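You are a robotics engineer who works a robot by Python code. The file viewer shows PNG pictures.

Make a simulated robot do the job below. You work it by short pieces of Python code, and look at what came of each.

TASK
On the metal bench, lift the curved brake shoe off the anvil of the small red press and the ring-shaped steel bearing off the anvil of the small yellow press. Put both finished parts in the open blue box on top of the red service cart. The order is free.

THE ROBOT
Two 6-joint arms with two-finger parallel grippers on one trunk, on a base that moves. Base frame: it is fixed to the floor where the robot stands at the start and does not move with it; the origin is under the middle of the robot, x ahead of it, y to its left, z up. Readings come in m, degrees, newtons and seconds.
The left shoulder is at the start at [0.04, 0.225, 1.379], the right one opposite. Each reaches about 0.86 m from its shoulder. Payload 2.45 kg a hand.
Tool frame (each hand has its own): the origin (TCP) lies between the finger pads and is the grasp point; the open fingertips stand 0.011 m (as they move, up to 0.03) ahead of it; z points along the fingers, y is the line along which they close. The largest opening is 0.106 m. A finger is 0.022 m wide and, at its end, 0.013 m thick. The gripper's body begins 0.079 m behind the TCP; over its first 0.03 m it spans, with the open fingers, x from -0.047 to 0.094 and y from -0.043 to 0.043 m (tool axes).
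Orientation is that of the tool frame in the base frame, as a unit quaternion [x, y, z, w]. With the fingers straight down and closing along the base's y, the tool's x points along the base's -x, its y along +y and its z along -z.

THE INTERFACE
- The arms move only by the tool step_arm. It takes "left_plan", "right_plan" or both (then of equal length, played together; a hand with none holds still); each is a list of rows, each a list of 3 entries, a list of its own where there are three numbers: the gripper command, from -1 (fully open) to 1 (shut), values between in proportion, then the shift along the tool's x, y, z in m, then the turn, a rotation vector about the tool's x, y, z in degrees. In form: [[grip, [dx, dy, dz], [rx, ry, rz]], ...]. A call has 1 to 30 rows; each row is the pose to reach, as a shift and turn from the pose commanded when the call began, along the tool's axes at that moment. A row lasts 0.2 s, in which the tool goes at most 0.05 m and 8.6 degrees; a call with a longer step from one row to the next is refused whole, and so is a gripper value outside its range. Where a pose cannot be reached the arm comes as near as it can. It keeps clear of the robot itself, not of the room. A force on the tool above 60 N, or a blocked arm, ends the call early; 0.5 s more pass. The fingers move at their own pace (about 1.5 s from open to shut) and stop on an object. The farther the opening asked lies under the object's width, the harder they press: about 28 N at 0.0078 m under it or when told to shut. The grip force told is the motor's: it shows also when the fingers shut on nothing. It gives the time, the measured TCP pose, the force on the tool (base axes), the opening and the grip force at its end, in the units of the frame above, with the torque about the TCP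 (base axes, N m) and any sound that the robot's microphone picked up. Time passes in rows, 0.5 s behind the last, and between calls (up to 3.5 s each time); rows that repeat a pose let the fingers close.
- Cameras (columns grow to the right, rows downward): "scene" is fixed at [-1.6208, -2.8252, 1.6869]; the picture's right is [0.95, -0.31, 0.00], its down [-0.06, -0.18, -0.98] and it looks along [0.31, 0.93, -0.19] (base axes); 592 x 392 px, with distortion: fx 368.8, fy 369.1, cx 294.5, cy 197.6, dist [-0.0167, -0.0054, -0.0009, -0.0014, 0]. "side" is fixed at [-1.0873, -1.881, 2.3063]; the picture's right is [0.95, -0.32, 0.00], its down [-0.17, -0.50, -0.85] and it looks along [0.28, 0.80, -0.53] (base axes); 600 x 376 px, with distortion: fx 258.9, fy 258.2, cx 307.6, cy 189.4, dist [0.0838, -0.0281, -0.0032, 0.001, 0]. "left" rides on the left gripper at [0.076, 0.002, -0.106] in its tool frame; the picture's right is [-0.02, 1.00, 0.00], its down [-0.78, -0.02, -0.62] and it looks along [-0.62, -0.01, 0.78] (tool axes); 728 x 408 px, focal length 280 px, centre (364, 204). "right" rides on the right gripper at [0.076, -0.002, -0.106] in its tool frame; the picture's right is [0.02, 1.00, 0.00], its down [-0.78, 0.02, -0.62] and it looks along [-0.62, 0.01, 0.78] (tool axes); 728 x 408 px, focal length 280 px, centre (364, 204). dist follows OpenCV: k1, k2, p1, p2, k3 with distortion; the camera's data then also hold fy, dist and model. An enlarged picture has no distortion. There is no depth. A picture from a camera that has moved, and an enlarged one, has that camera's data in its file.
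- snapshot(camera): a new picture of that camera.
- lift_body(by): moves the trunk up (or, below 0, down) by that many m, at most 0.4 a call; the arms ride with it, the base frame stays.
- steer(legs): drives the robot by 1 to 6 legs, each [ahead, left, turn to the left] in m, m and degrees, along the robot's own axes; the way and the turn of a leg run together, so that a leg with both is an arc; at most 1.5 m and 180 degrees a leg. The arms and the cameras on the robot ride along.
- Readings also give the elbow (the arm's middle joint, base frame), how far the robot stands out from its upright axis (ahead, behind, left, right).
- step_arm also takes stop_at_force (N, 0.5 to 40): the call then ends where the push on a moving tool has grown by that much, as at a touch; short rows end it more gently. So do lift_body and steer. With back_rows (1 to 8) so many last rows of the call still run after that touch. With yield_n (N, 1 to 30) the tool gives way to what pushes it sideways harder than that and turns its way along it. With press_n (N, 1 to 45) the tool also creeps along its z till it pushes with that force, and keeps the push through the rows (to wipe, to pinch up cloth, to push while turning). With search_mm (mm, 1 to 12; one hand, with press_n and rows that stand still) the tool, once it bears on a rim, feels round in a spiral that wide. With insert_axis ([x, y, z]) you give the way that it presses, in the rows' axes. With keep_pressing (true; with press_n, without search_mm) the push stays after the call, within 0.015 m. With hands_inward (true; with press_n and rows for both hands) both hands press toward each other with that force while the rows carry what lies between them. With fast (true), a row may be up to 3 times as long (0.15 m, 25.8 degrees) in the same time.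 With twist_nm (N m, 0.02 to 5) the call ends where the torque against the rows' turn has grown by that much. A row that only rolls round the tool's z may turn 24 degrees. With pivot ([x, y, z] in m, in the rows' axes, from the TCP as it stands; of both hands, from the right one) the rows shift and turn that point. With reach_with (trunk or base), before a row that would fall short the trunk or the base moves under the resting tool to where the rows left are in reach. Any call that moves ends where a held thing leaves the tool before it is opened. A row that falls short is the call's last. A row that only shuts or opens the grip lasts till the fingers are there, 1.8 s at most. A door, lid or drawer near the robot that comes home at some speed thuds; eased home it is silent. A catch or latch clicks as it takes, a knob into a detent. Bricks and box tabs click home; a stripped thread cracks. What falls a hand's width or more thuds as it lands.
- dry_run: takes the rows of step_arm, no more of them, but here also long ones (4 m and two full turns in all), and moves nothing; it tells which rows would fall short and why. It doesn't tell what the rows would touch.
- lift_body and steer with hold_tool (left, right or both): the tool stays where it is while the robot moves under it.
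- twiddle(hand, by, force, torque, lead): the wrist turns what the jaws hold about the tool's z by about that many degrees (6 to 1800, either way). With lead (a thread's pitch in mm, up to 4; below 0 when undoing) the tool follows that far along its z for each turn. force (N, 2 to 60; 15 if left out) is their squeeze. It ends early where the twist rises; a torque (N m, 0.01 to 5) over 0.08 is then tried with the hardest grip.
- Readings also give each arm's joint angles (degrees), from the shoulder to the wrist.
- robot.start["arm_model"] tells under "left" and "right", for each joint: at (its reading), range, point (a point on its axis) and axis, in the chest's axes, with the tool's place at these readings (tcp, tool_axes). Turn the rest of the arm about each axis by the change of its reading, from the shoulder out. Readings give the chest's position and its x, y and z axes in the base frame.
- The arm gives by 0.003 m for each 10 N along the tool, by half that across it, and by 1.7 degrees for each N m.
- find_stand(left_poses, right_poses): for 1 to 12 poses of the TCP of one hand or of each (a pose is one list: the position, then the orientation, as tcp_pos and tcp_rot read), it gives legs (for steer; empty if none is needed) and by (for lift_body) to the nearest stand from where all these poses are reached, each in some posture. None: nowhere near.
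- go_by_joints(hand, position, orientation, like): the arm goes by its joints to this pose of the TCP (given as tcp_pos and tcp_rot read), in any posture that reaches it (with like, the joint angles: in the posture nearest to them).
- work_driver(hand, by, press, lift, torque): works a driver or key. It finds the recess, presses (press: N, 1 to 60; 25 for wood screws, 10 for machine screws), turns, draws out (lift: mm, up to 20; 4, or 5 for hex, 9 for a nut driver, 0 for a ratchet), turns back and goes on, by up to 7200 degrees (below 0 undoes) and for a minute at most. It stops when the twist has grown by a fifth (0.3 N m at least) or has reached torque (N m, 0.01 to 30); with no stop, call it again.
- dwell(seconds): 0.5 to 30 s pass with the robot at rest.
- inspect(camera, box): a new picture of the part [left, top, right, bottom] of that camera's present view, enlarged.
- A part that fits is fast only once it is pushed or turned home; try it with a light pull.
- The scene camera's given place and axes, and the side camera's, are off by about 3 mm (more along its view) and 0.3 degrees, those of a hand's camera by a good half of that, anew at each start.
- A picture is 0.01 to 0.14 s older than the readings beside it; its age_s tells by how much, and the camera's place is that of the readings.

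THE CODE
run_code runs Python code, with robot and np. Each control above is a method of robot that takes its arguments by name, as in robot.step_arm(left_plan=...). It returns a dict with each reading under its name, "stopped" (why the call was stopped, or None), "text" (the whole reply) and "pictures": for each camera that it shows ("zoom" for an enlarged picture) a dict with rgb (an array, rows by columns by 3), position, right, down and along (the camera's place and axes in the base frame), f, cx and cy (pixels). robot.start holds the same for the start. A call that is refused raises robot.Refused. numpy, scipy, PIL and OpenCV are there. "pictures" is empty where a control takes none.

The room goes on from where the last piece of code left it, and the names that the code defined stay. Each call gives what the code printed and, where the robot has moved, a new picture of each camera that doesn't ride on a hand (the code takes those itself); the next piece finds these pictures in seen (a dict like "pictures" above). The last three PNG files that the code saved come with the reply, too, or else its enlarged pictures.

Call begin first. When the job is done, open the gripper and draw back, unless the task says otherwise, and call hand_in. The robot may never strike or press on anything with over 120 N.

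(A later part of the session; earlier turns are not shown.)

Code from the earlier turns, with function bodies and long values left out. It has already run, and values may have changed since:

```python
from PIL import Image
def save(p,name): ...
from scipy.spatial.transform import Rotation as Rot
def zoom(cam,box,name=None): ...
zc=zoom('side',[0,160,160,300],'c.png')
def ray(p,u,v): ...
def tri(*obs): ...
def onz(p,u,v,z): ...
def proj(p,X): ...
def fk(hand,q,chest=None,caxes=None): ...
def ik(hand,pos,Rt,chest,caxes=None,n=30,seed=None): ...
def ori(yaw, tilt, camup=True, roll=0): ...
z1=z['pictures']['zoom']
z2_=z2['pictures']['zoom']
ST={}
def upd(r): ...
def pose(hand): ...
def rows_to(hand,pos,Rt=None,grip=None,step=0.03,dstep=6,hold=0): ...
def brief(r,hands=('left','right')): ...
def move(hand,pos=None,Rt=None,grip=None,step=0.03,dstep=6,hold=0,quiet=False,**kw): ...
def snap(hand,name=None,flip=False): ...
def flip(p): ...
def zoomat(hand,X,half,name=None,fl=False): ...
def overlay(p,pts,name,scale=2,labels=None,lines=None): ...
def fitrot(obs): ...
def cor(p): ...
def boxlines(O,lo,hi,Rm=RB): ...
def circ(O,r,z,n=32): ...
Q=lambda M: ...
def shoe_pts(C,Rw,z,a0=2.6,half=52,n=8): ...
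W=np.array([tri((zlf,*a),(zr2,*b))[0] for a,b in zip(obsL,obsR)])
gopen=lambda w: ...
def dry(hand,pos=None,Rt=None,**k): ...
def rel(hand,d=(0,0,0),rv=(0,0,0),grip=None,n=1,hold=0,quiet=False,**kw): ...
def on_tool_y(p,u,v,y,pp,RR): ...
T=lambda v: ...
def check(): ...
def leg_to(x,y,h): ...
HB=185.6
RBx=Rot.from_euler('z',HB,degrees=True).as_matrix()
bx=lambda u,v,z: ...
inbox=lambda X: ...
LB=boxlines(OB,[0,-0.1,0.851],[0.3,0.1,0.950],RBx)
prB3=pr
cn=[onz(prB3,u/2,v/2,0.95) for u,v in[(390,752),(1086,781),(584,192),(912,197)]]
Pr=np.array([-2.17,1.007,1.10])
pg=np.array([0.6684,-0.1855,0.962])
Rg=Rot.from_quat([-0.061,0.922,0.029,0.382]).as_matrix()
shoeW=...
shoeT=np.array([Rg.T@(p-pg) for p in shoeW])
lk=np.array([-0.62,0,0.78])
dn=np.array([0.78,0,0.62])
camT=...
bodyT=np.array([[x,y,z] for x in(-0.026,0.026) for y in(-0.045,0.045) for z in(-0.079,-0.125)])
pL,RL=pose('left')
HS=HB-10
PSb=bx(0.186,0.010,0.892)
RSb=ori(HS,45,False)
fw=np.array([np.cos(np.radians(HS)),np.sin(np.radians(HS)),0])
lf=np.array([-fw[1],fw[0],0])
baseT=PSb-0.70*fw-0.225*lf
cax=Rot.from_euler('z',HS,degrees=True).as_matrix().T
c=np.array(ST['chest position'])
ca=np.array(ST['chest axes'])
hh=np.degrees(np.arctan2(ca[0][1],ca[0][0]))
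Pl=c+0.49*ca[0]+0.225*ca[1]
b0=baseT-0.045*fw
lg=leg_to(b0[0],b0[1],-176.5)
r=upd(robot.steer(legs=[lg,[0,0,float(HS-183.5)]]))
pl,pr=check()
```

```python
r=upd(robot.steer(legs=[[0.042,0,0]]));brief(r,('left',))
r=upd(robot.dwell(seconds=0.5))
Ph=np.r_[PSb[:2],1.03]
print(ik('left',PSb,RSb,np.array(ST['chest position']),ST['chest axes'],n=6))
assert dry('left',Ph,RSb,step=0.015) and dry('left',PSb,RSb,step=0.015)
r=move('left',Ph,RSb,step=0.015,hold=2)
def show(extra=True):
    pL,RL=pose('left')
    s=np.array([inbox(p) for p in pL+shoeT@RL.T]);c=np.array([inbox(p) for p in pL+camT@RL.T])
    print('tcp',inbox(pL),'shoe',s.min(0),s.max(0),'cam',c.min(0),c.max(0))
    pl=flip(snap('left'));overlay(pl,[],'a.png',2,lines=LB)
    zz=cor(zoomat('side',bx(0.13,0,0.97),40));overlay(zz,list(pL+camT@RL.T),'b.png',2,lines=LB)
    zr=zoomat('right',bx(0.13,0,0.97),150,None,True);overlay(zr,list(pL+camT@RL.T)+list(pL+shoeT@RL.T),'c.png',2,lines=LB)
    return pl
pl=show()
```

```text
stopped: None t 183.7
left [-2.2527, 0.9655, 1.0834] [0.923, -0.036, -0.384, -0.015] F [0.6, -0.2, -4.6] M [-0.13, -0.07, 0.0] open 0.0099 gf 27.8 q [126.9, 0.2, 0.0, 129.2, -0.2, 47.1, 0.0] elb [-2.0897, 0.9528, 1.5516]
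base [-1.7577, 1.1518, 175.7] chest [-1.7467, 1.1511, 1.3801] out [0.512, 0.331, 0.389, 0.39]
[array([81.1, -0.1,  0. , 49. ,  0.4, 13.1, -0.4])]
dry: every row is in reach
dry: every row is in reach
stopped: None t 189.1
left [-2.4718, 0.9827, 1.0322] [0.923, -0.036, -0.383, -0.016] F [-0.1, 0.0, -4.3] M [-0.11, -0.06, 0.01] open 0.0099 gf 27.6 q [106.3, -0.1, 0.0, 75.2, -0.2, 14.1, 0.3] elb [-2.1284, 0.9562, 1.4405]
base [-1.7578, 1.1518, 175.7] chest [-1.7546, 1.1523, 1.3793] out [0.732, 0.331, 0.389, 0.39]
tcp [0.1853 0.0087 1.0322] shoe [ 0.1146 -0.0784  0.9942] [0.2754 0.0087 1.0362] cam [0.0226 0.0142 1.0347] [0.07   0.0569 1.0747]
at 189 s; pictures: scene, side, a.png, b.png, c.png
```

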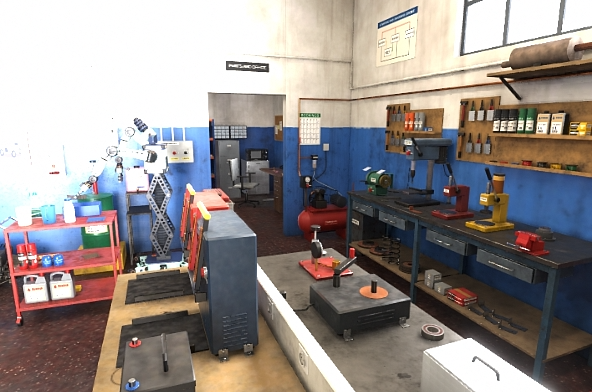

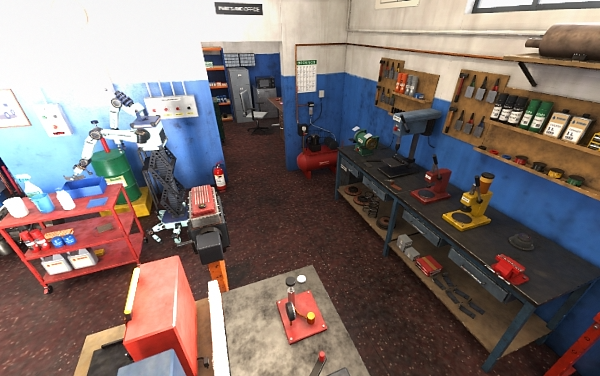

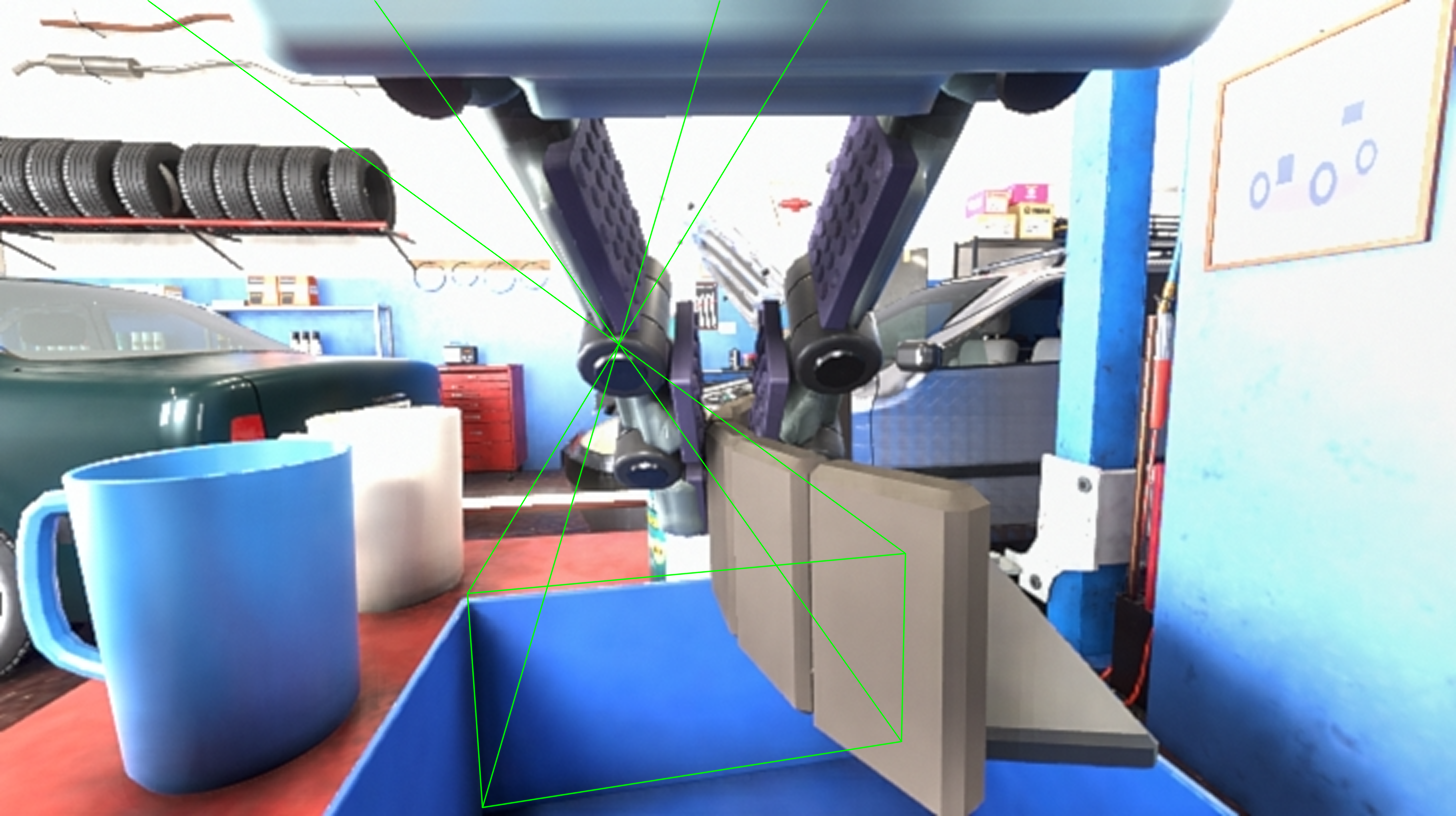

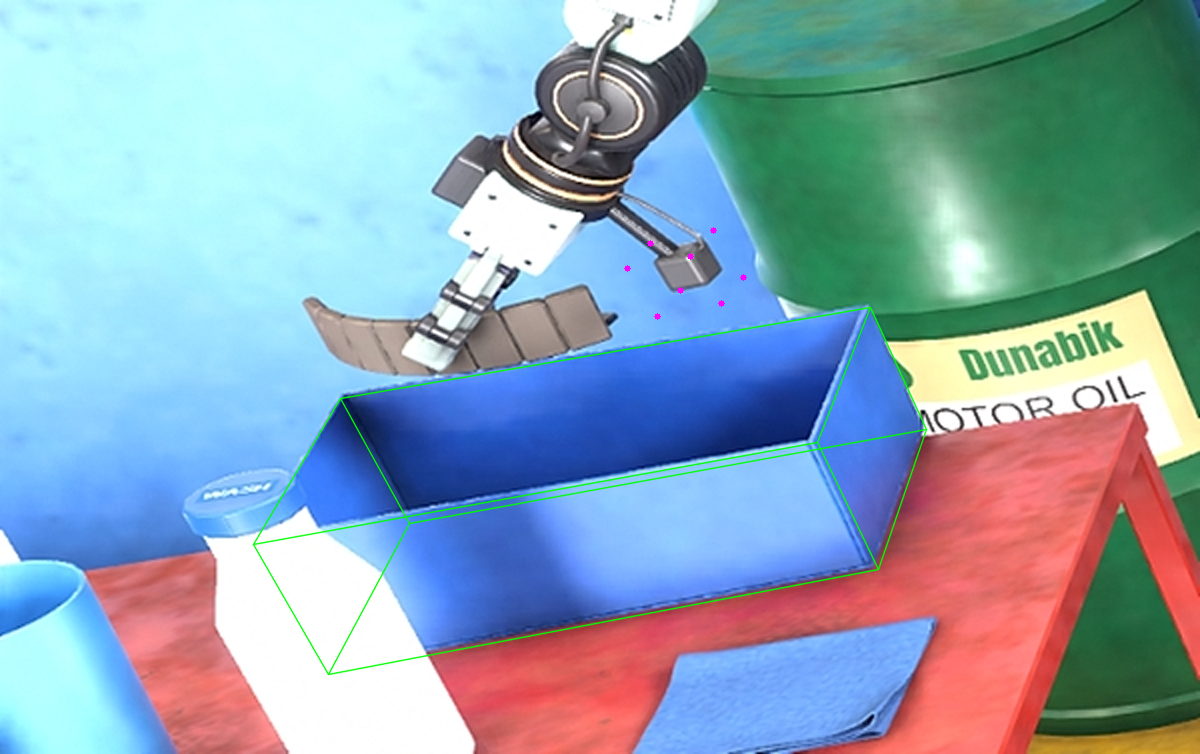

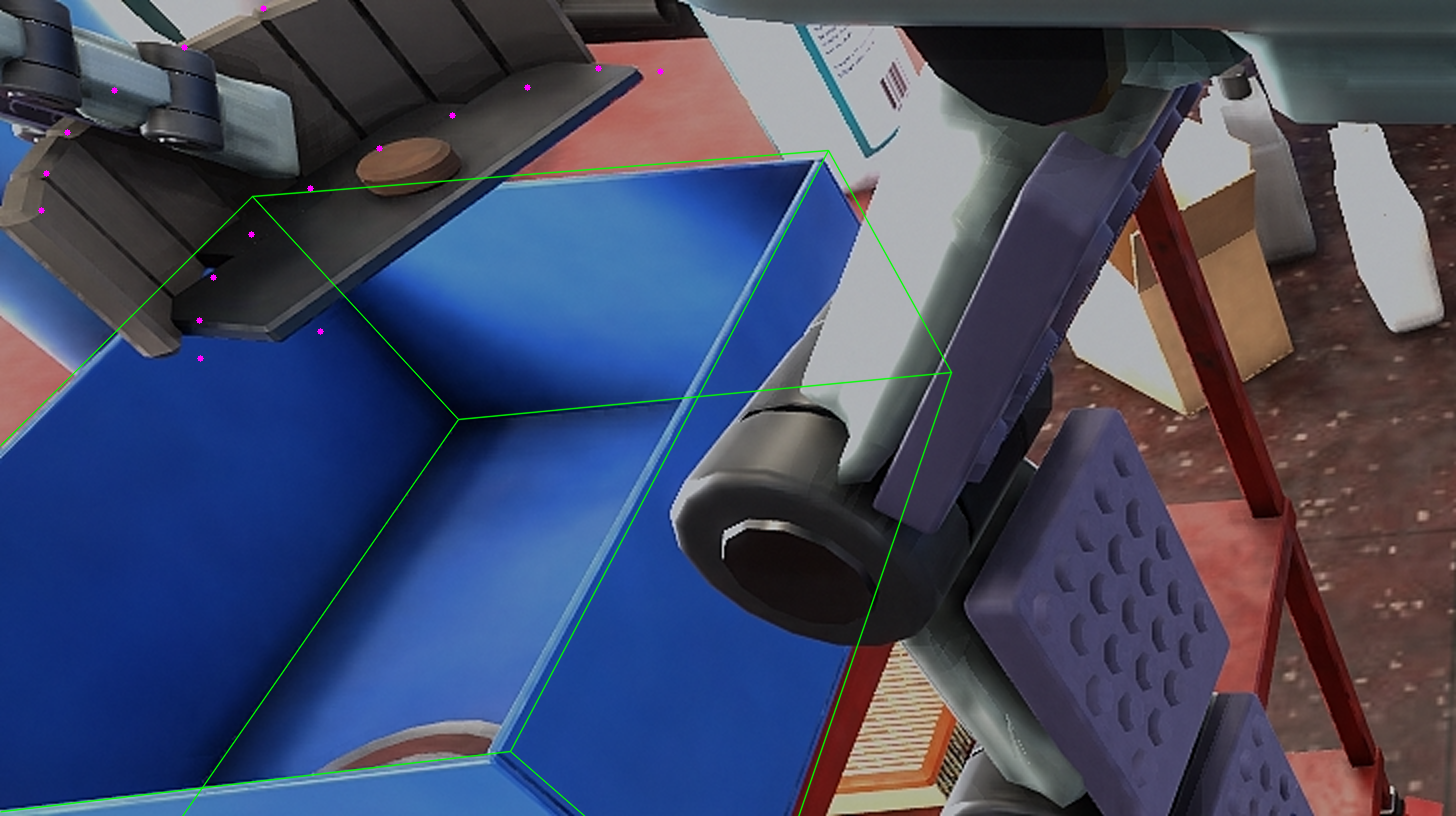

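```python
zz=cor(zoomat('side',bx(0.13,0,0.97),40));zr=zoomat('right',bx(0.13,0,0.97),150,None,True)
f=lambda a,b:(lambda t:(inbox(t[0]),t[1]))(tri((zz,a[0]/2,a[1]/2),(zr,b[0]/2,b[1]/2)))
print('box far-right',f((341,396),(821,156)))
print('box near-right',f((867,305),(494,757)))
print('rear wall bottom',f((610,338),(155,356)))
print('rear wall top',f((586,287),(5,218)))
print('web rear corner',f((616,318),(277,338)))
pL,RL=pose('left');M=np.array([inbox(p) for p in pL+shoeT@RL.T]);print(M[[0,1,-4,-3,-2,-1]])
print('web front corner on z',inbox(onz(zr,641/2,73/2,0.997)),'front wall bottom',inbox(onz(zr,594/2,63/2,0.999)),'front top (side)',inbox(onz(zz,308/2,298/2,1.036)))
zs=cor(zoomat('scene',bx(0.15,0,0.99),36));overlay(zs,list(pL+shoeT@RL.T),'a.png',2,lines=LB)
```

```text
box far-right (array([ 0.2979, -0.098 ,  0.9502]), [0.0014, 0.0014])
box near-right (array([-0.0008, -0.0974,  0.9513]), [0.0014, 0.0014])
rear wall bottom (array([ 0.1128, -0.0045,  0.9991]), [0.002, 0.002])
rear wall top (array([ 0.1124, -0.0046,  1.0374]), [0.0017, 0.0017])
web rear corner (array([ 0.1147, -0.0335,  0.9999]), [0.0018, 0.0018])
[[ 0.1146 -0.0103  1.0359]
 [ 0.1146 -0.0107  0.9944]
 [ 0.2754 -0.0547  1.0362]
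 [ 0.2754 -0.055   0.9947]
 [ 0.1206 -0.0382  0.9957]
 [ 0.2659 -0.0784  0.9959]]
web front corner on z [ 0.2624 -0.0744  0.997 ] front wall bottom [ 0.2678 -0.0591  0.999 ] front top (side) [ 0.2771 -0.0691  1.036 ]
at 189 s; pictures: a.png
```

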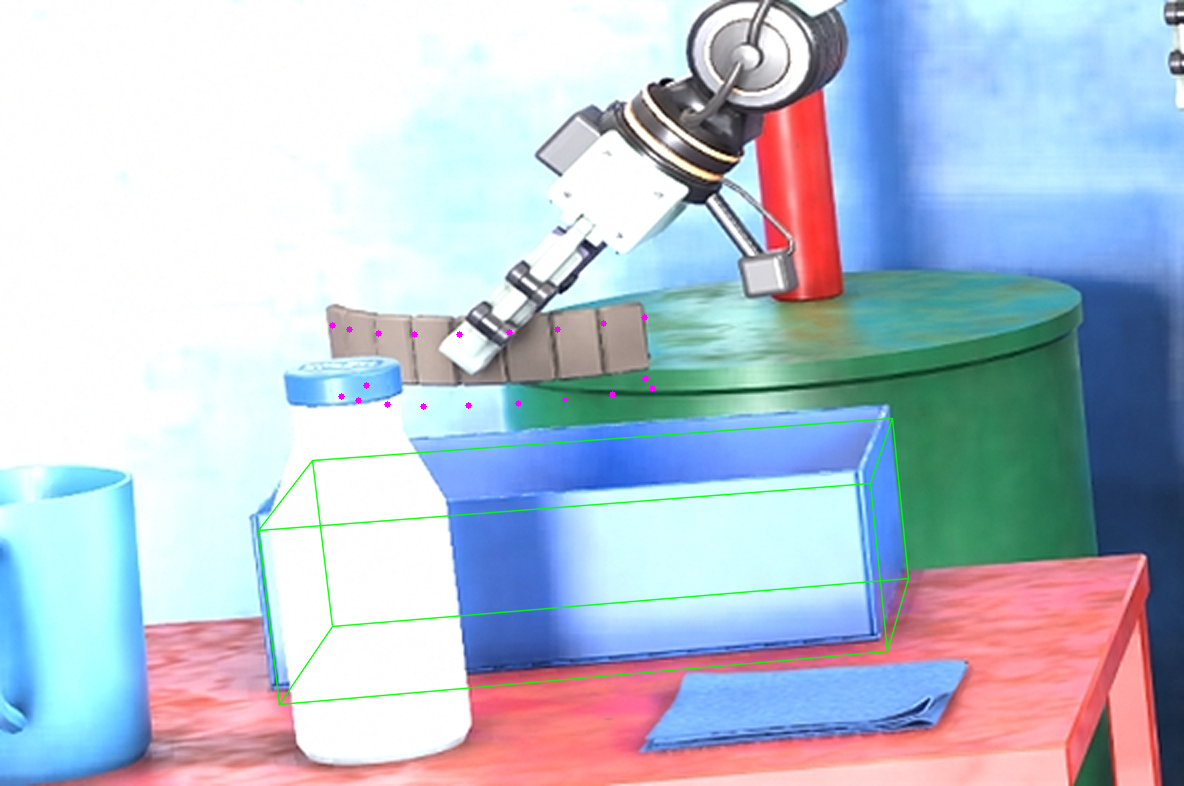

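```python
r=rel('left',[0,0,-0.075],n=15,hold=1,stop_at_force=3);print(inbox(pose('left')[0]))
assert r['stopped'] is None
pl=show()
```

```text
stopped: None t 193.8
left [-2.4703, 0.9819, 0.9576] [0.922, -0.035, -0.384, -0.016] F [0.3, 0.1, -2.8] M [-0.11, -0.06, 0.0] open 0.0099 gf 28.4 q [93.5, 0.1, 0.0, 63.9, -0.5, 15.6, 0.4] elb [-2.1329, 0.9565, 1.3652]
base [-1.7578, 1.1518, 175.7] chest [-1.7533, 1.1516, 1.3787] out [0.731, 0.331, 0.389, 0.39]
[0.1839 0.0096 0.9576]
tcp [0.1839 0.0096 0.9576] shoe [ 0.1132 -0.0774  0.9196] [0.2742 0.0096 0.9619] cam [0.0212 0.015  0.9598] [0.0684 0.0575 0.9997]
at 194 s; pictures: scene, side, a.png, b.png, c.png
```

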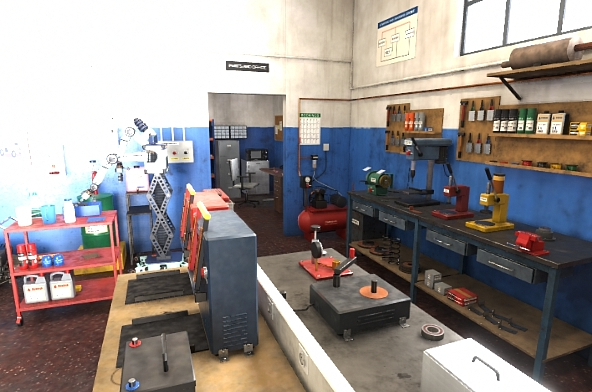

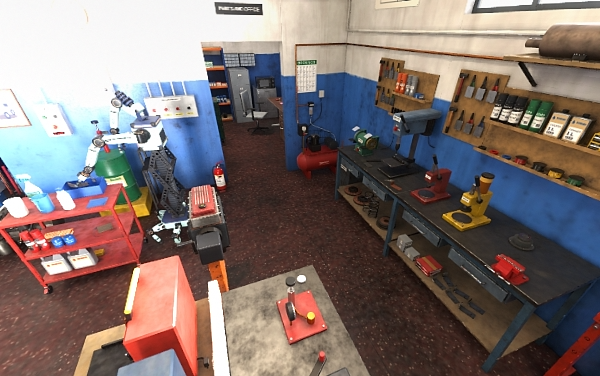

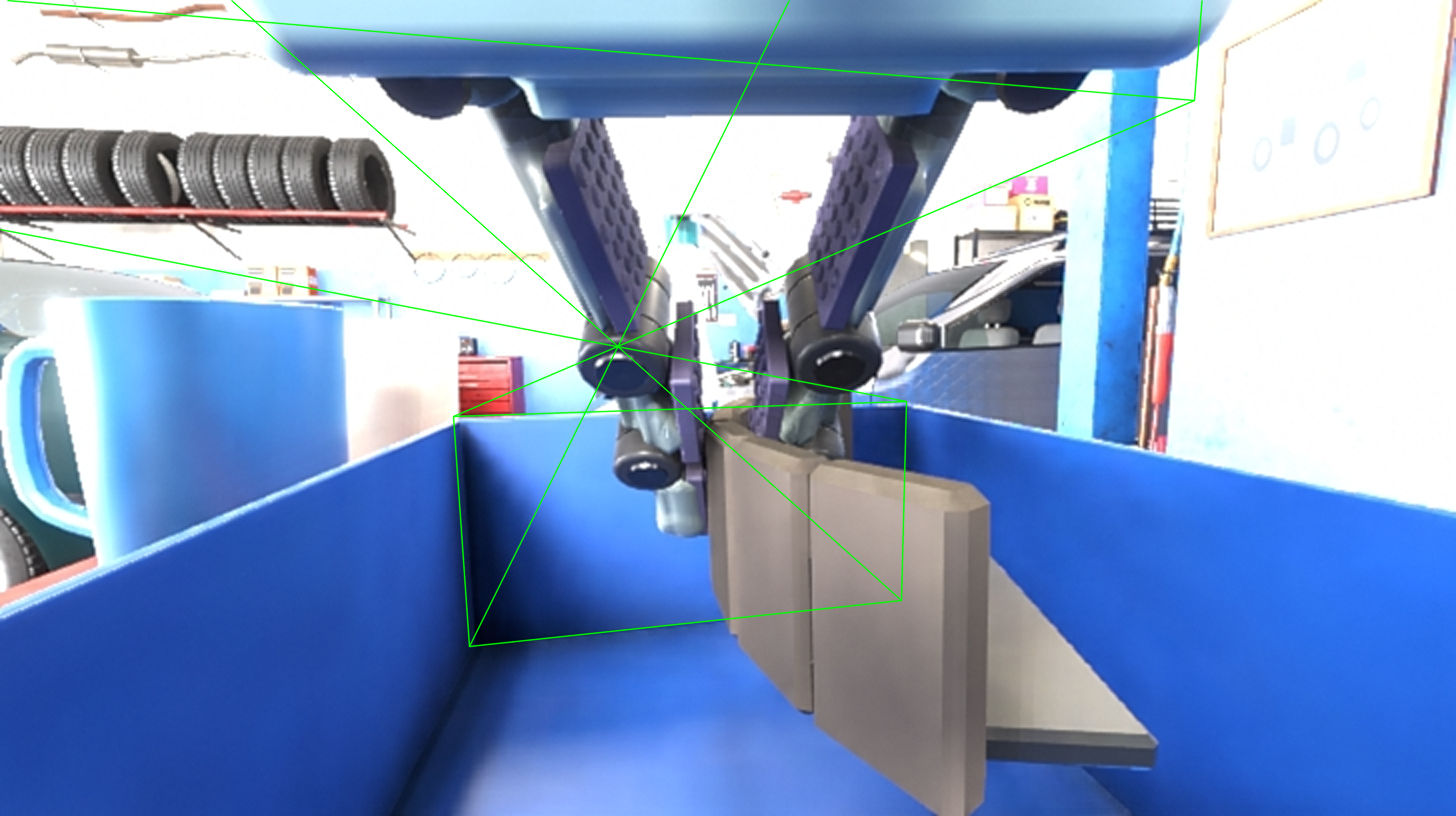

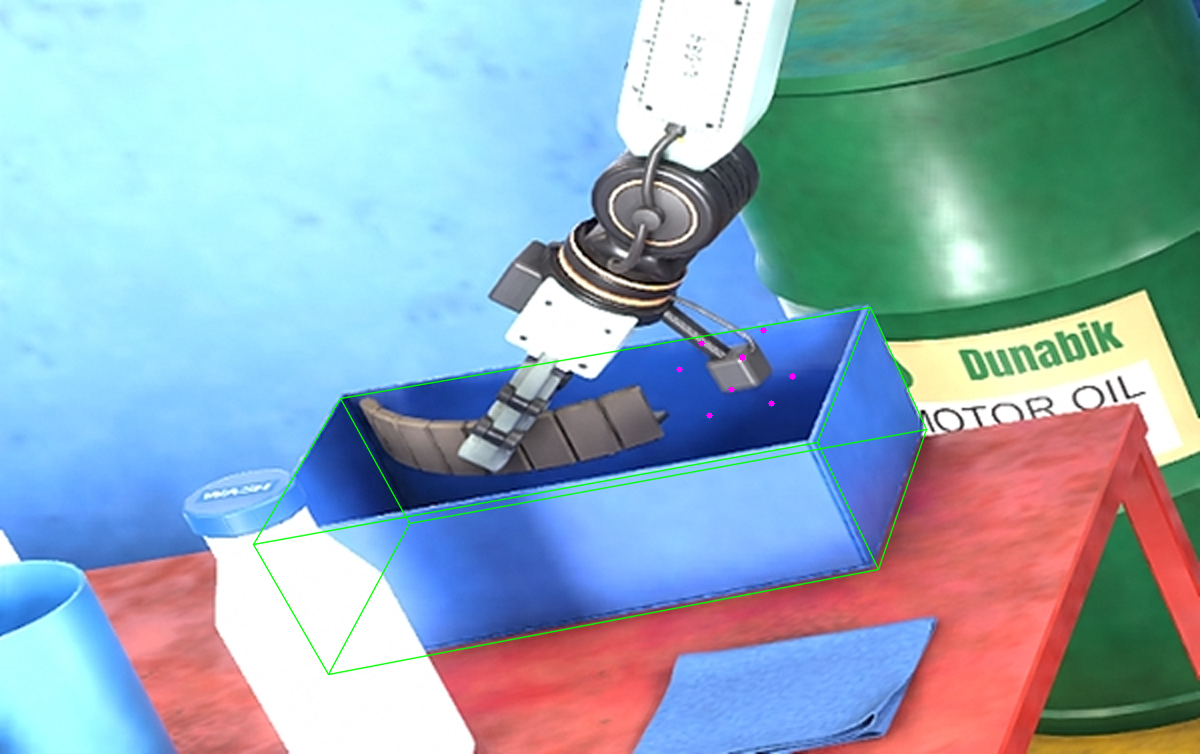

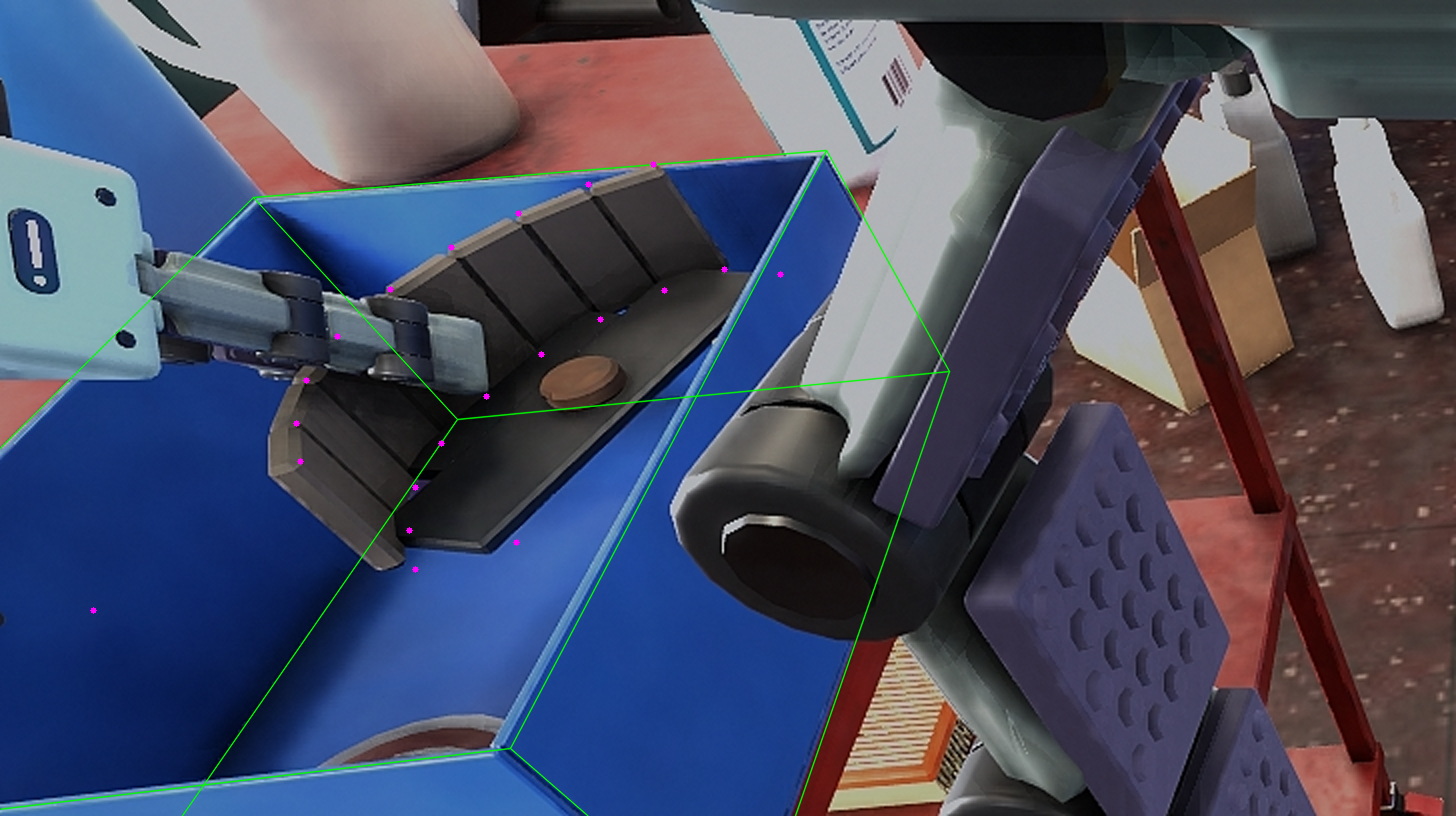

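```python
d=RBx@np.array([0.002,0,0])
r=rel('left',d+[0,0,-0.052],n=13,hold=1,stop_at_force=3);print(inbox(pose('left')[0]))
assert r['stopped'] is None
r=rel('left',[0,0,-0.02],n=20,stop_at_force=3);print(inbox(pose('left')[0]))
r=upd(robot.dwell(seconds=0.6));brief(r,('left',))
pl=flip(snap('left'));save(pl,'a.png')
zz=cor(zoomat('side',bx(0.13,0,0.97),40,'b.png'));zr=zoomat('right',bx(0.13,0,0.95),150,'c.png',True)
```

```text
stopped: None t 196.8
left [-2.4732, 0.9802, 0.9056] [0.922, -0.035, -0.384, -0.016] F [-0.9, 0.5, -4.0] M [-0.11, -0.05, 0.0] open 0.0099 gf 27.9 q [83.1, 0.2, 0.0, 51.4, -0.9, 13.5, 0.8] elb [-2.1306, 0.9557, 1.3113]
base [-1.7578, 1.1518, 175.7] chest [-1.7537, 1.1515, 1.3787] out [0.733, 0.331, 0.389, 0.39]
[0.187  0.011  0.9056]
stopped: stopped in row 20 (left hand): the force on the tool changed by as much as was asked; the commanded pose now lies on the row's line, as far along as the tool got t 201.4
left [-2.4719, 0.9819, 0.89] [0.923, -0.035, -0.384, -0.016] F [-0.3, 0.0, -2.7] M [-0.11, -0.1, 0.01] open 0.0099 gf 27.9 q [79.6, 0.2, 0.0, 46.7, -1.0, 12.2, 0.9] elb [-2.1224, 0.9555, 1.2906]
base [-1.7578, 1.1518, 175.7] chest [-1.7535, 1.1517, 1.3787] out [0.733, 0.331, 0.389, 0.39]
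[0.1855 0.0094 0.89  ]
stopped: None t 202.0
left [-2.4718, 0.9818, 0.89] [0.923, -0.035, -0.384, -0.016] F [-1.3, 0.6, -3.1] M [-0.08, -0.07, 0.02] open 0.0099 gf 28.0 q [79.5, 0.2, 0.0, 46.6, -1.0, 12.2, 0.9] elb [-2.1224, 0.9555, 1.2906]
base [-1.7578, 1.1518, 175.7] chest [-1.7533, 1.1517, 1.3787] out [0.733, 0.331, 0.389, 0.39]
at 202 s; pictures: scene, side, a.png, b.png, c.png
```

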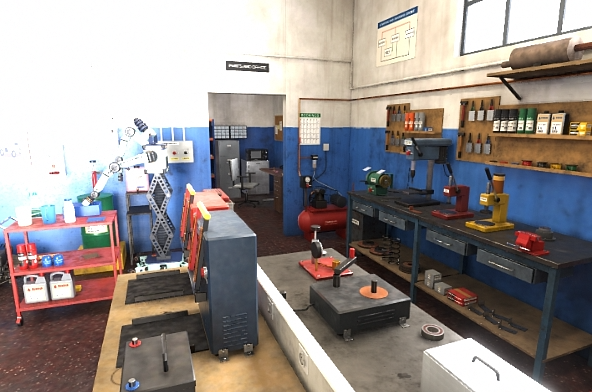

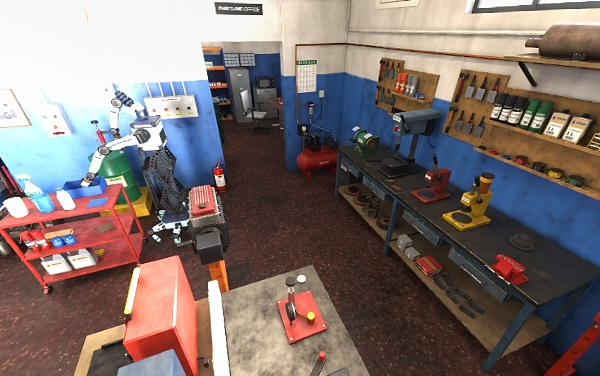

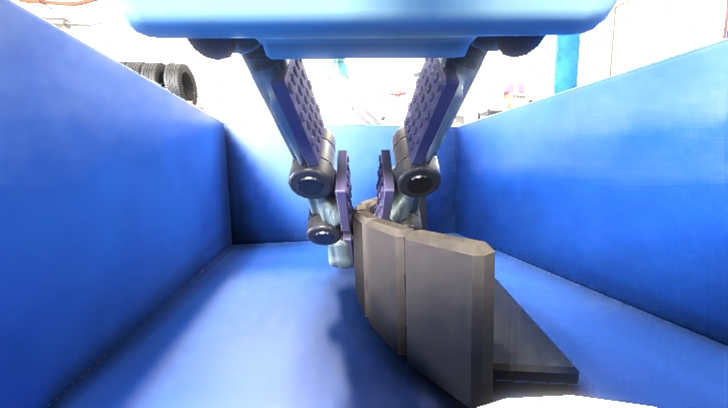

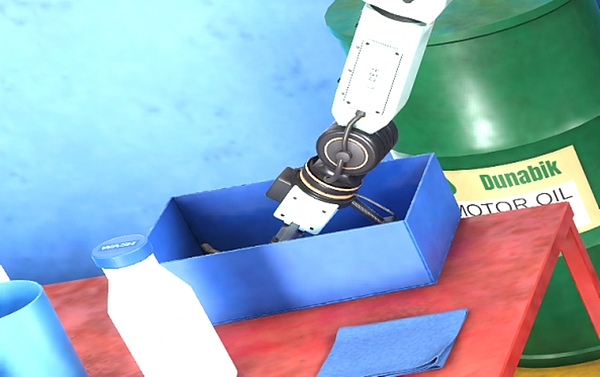

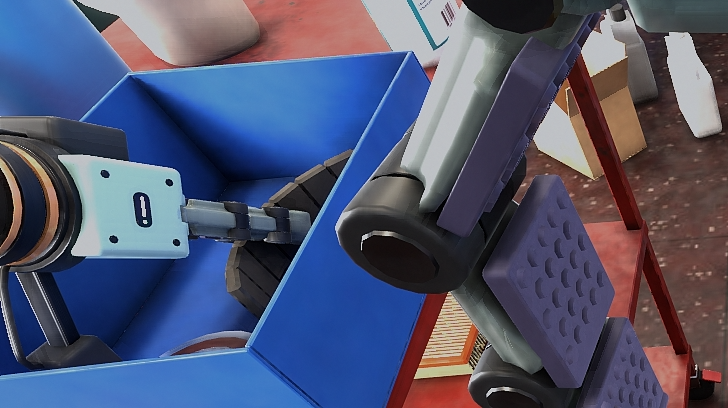

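```python
r=rel('left',grip=gopen(0.030),hold=3)
pl=flip(snap('left'));save(pl,'a.png')
r=rel('left',[0,0,0.05],n=10,hold=1,stop_at_force=3)
assert r['stopped'] is None
pl=flip(snap('left'));save(pl,'b.png')
r=rel('left',[0,0,0.11],n=11,hold=1,stop_at_force=4)
zz=cor(zoomat('side',bx(0.13,0,0.97),40,'c.png'))
```

```text
stopped: None t 203.3
left [-2.4719, 0.9822, 0.8887] [0.923, -0.035, -0.384, -0.016] F [-0.3, 0.7, -0.7] M [0.01, 0.01, 0.0] open 0.0299 gf 0.0 q [79.5, 0.1, 0.0, 46.5, -0.7, 12.2, 0.6] elb [-2.1218, 0.9538, 1.2903]
base [-1.7578, 1.1518, 175.7] chest [-1.7525, 1.1526, 1.3792] out [0.733, 0.331, 0.389, 0.39]
stopped: None t 205.8
left [-2.4716, 0.981, 0.9381] [0.923, -0.036, -0.384, -0.016] F [-0.9, -0.1, 0.2] M [0.01, -0.02, 0.02] open 0.0299 gf 0.2 q [89.7, 0.1, 0.0, 59.2, -0.6, 14.6, 0.6] elb [-2.1329, 0.9561, 1.3497]
base [-1.7578, 1.1518, 175.7] chest [-1.7525, 1.1526, 1.3792] out [0.733, 0.331, 0.389, 0.39]
stopped: None t 211.4
left [-2.4718, 0.983, 1.0473] [0.923, -0.035, -0.384, -0.016] F [0.7, 0.0, 0.3] M [0.01, 0.01, 0.01] open 0.0299 gf 0.0 q [108.2, 0.0, 0.0, 76.3, -0.3, 13.2, 0.3] elb [-2.1247, 0.9559, 1.454]
base [-1.7578, 1.1518, 175.7] chest [-1.7525, 1.1526, 1.3792] out [0.733, 0.331, 0.389, 0.39]
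at 211 s; pictures: scene, side, a.png, b.png, c.png
```

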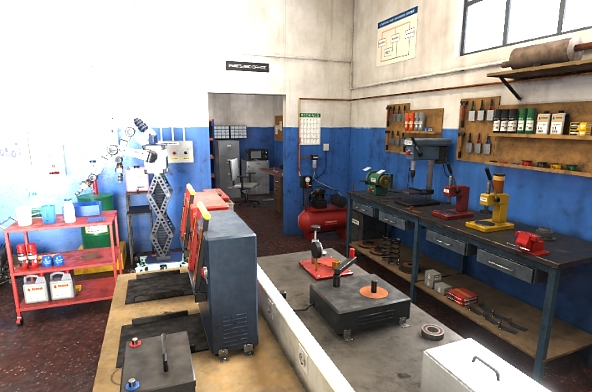

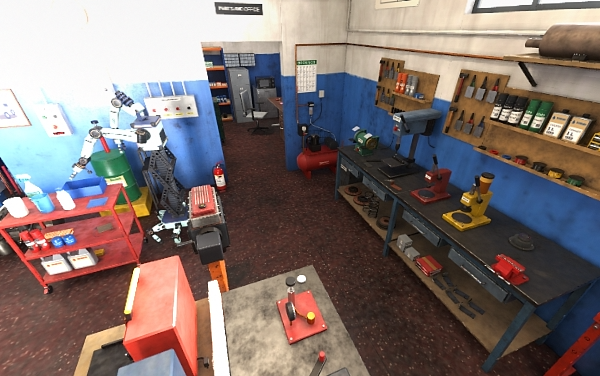

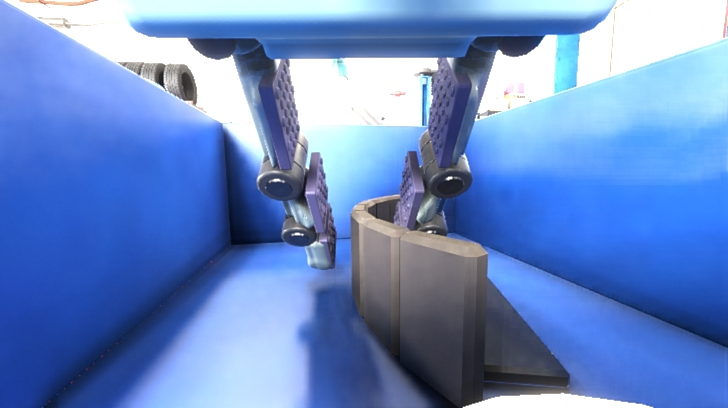

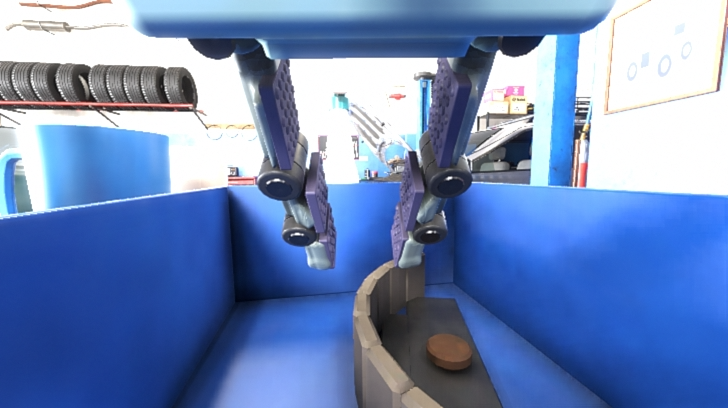

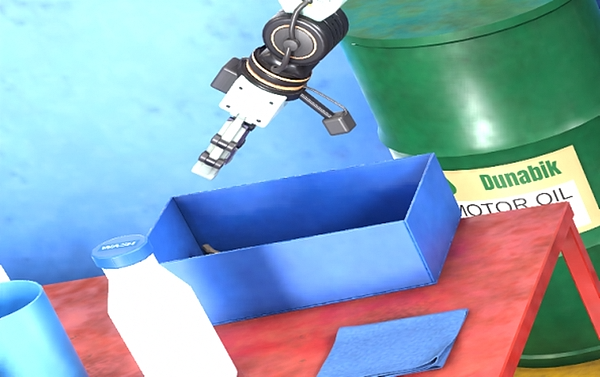

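```python
Pv=PSb-0.115*fw;Pv[2]=1.08
Rv=ori(HS,90,False)
assert dry('left',Pv,Rv,step=0.015,dstep=3)
r=move('left',Pv,Rv,grip=-1,step=0.015,dstep=3,hold=2)
pl=flip(snap('left'));overlay(pl,[],'a.png',2)
```

```text
dry: every row is in reach
stopped: None t 215.1
left [-2.3581, 0.971, 1.0813] [0.999, -0.039, -0.001, 0.003] F [-0.1, -0.7, 0.5] M [-0.01, -0.03, 0.02] open 0.1059 gf 0.0 q [116.4, 0.1, 0.0, 70.8, -0.5, -45.5, 0.3] elb [-2.1133, 0.9549, 1.4985]
base [-1.7578, 1.1518, 175.7] chest [-1.7526, 1.1526, 1.3792] out [0.638, 0.331, 0.389, 0.39]
at 215 s; pictures: scene, side, a.png
```

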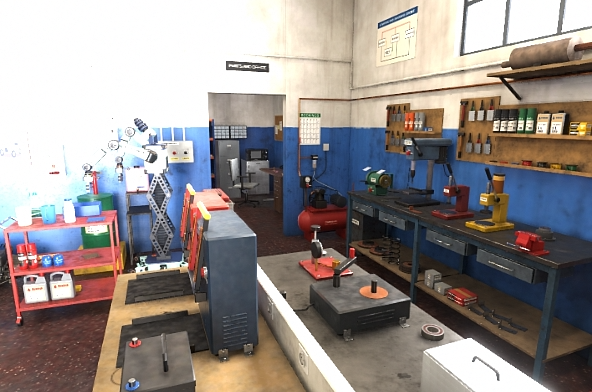

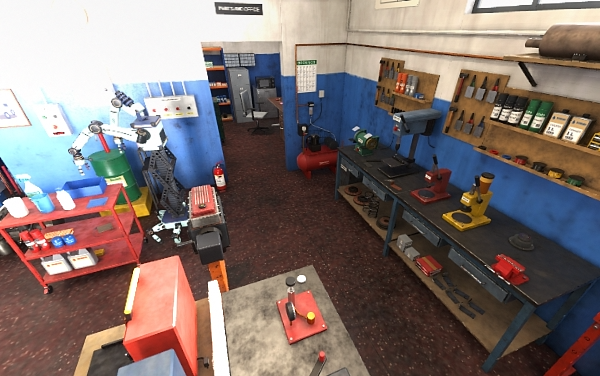

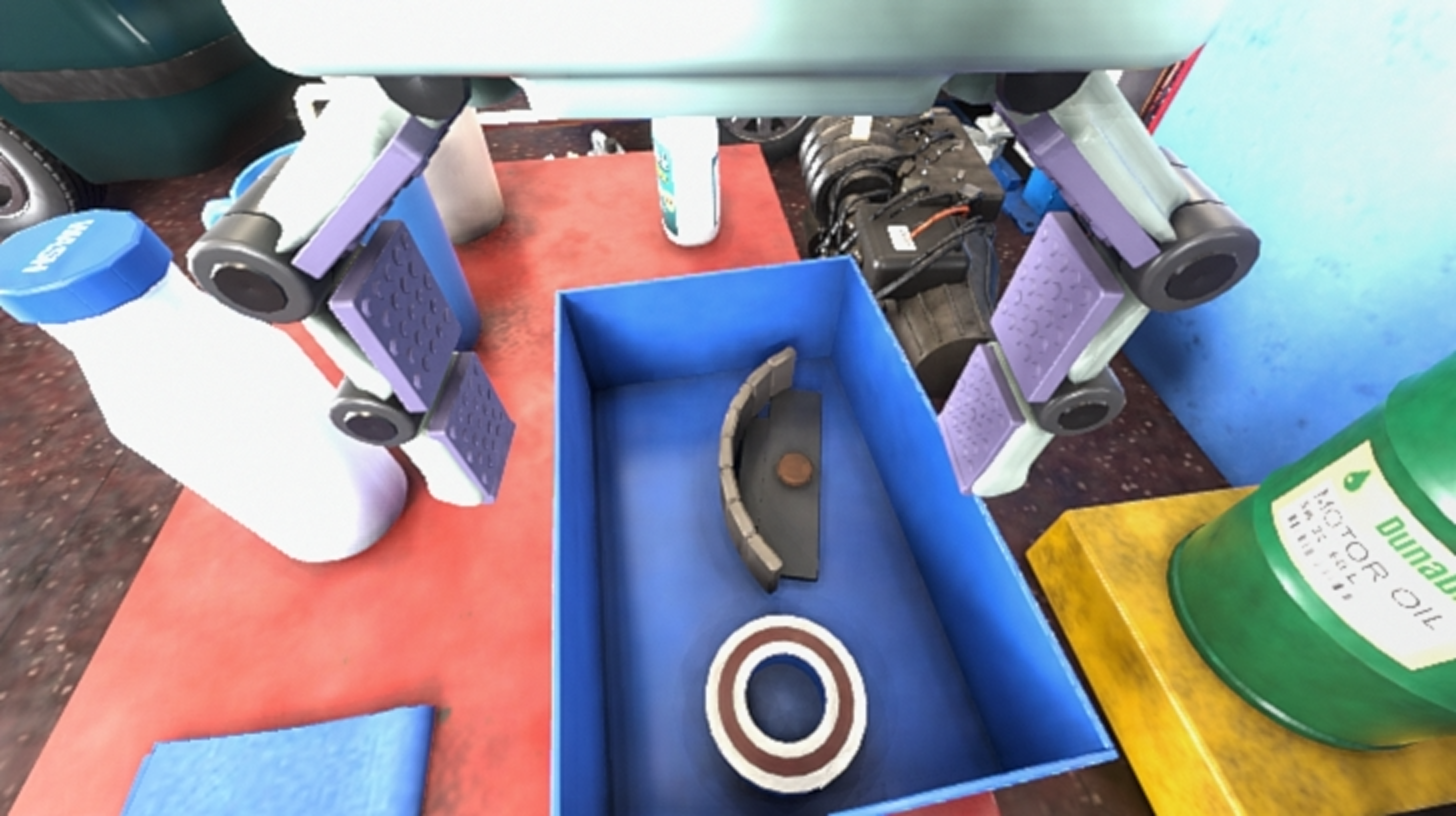

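```python
r=rel('left',-0.12*fw+[0,0,0.04],n=8,hold=1)
r=rel('right',grip=-1,hold=2)
r=upd(robot.steer(legs=[[-0.22,0,0]]));brief(r)
r=upd(robot.dwell(seconds=2))
n1=zoom('side',[0,160,160,300]);n2=zoom('side',[380,130,540,250]);n3=zoom('scene',[400,150,560,270])
Image.fromarray(np.hstack([zc['rgb'],n1['rgb']])).save('a.png')
Image.fromarray(np.hstack([z1['rgb'],n2['rgb']])).save('b.png')
Image.fromarray(np.hstack([z2_['rgb'],n3['rgb']])).save('c.png')
```

```text
stopped: None t 217.2
left [-2.2389, 0.9625, 1.123] [0.999, -0.039, -0.002, 0.002] F [0.2, -0.8, -0.4] M [0.0, -0.02, 0.02] open 0.1059 gf 0.1 q [136.7, -0.1, 0.0, 106.3, -0.6, -30.2, 0.5] elb [-2.0548, 0.9473, 1.5945]
base [-1.7578, 1.1518, 175.7] chest [-1.7513, 1.152, 1.3788] out [0.517, 0.331, 0.389, 0.39]
stopped: None t 218.2
right [-2.1419, 1.4108, 1.1011] [0.999, -0.044, 0.001, 0.002] F [0.1, 1.2, 0.3] M [-0.01, -0.02, 0.01] open 0.1056 gf 0.0 q [139.2, 0.7, 0.0, 119.9, -1.0, -19.4, 1.0] elb [-2.0081, 1.4027, 1.6075]
base [-1.7578, 1.1518, 175.7] chest [-1.7536, 1.1525, 1.3787] out [0.518, 0.331, 0.389, 0.39]
stopped: None t 222.4
left [-2.0255, 0.9474, 1.121] [0.999, -0.04, 0.0, 0.004] F [0.0, 0.6, 0.5] M [-0.02, -0.02, 0.01] open 0.1059 gf 0.0 q [136.6, 0.0, 0.0, 106.3, -0.7, -30.3, 0.6] elb [-1.8374, 0.934, 1.5964]
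right [-1.9263, 1.3945, 1.1012] [0.999, -0.044, 0.002, 0.002] F [0.1, -0.5, 0.5] M [0.05, -0.03, 0.0] open 0.1056 gf 0.1 q [139.2, 0.7, 0.0, 120.0, -1.0, -19.4, 1.0] elb [-1.7896, 1.3845, 1.6072]
base [-1.5349, 1.1341, 175.5] chest [-1.5391, 1.137, 1.3784] out [0.521, 0.335, 0.39, 0.389]
at 224 s; pictures: scene, side, a.png, b.png, c.png
```

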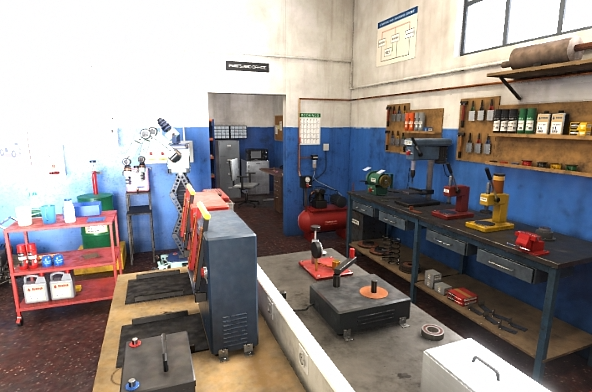

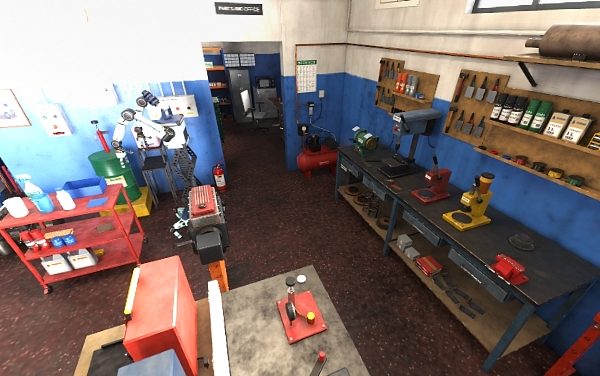

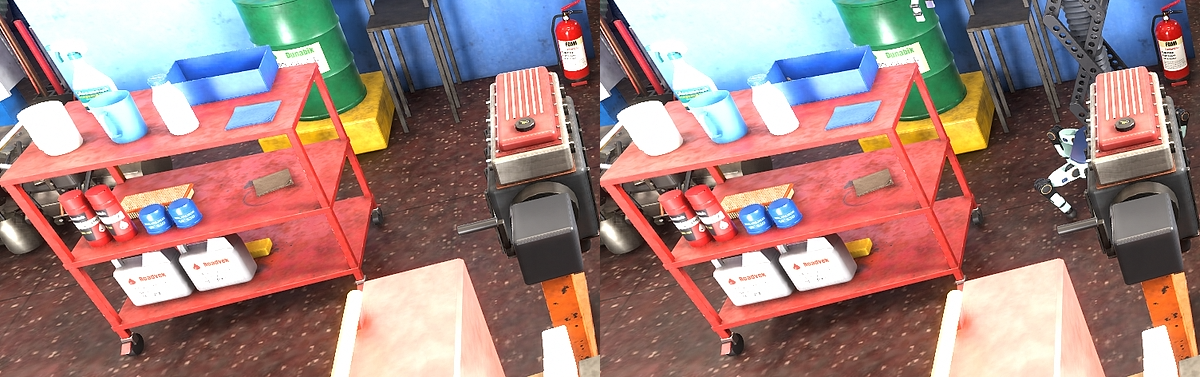

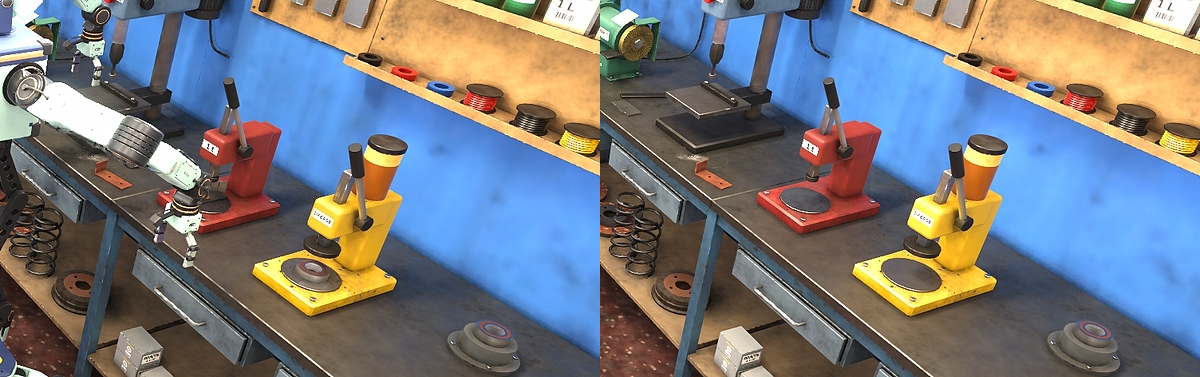

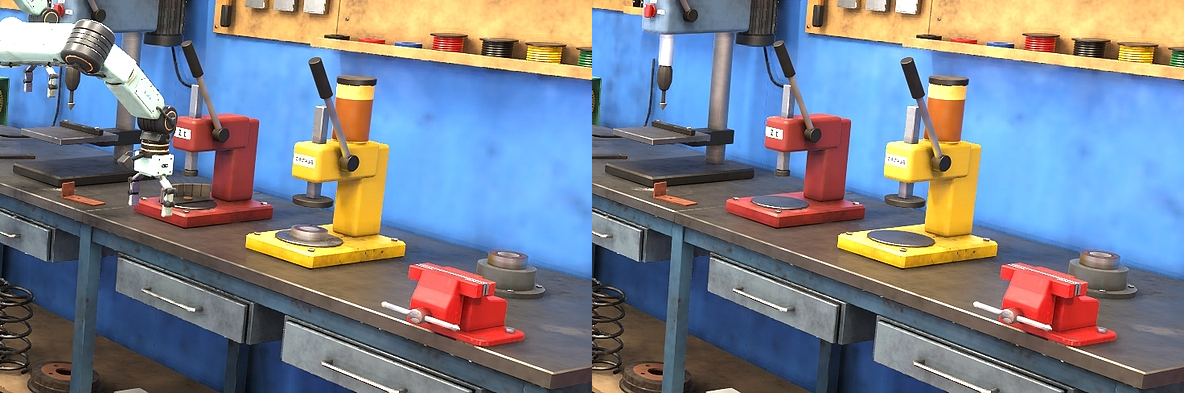

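Request:
hand_in()

```text
Handed in.
```

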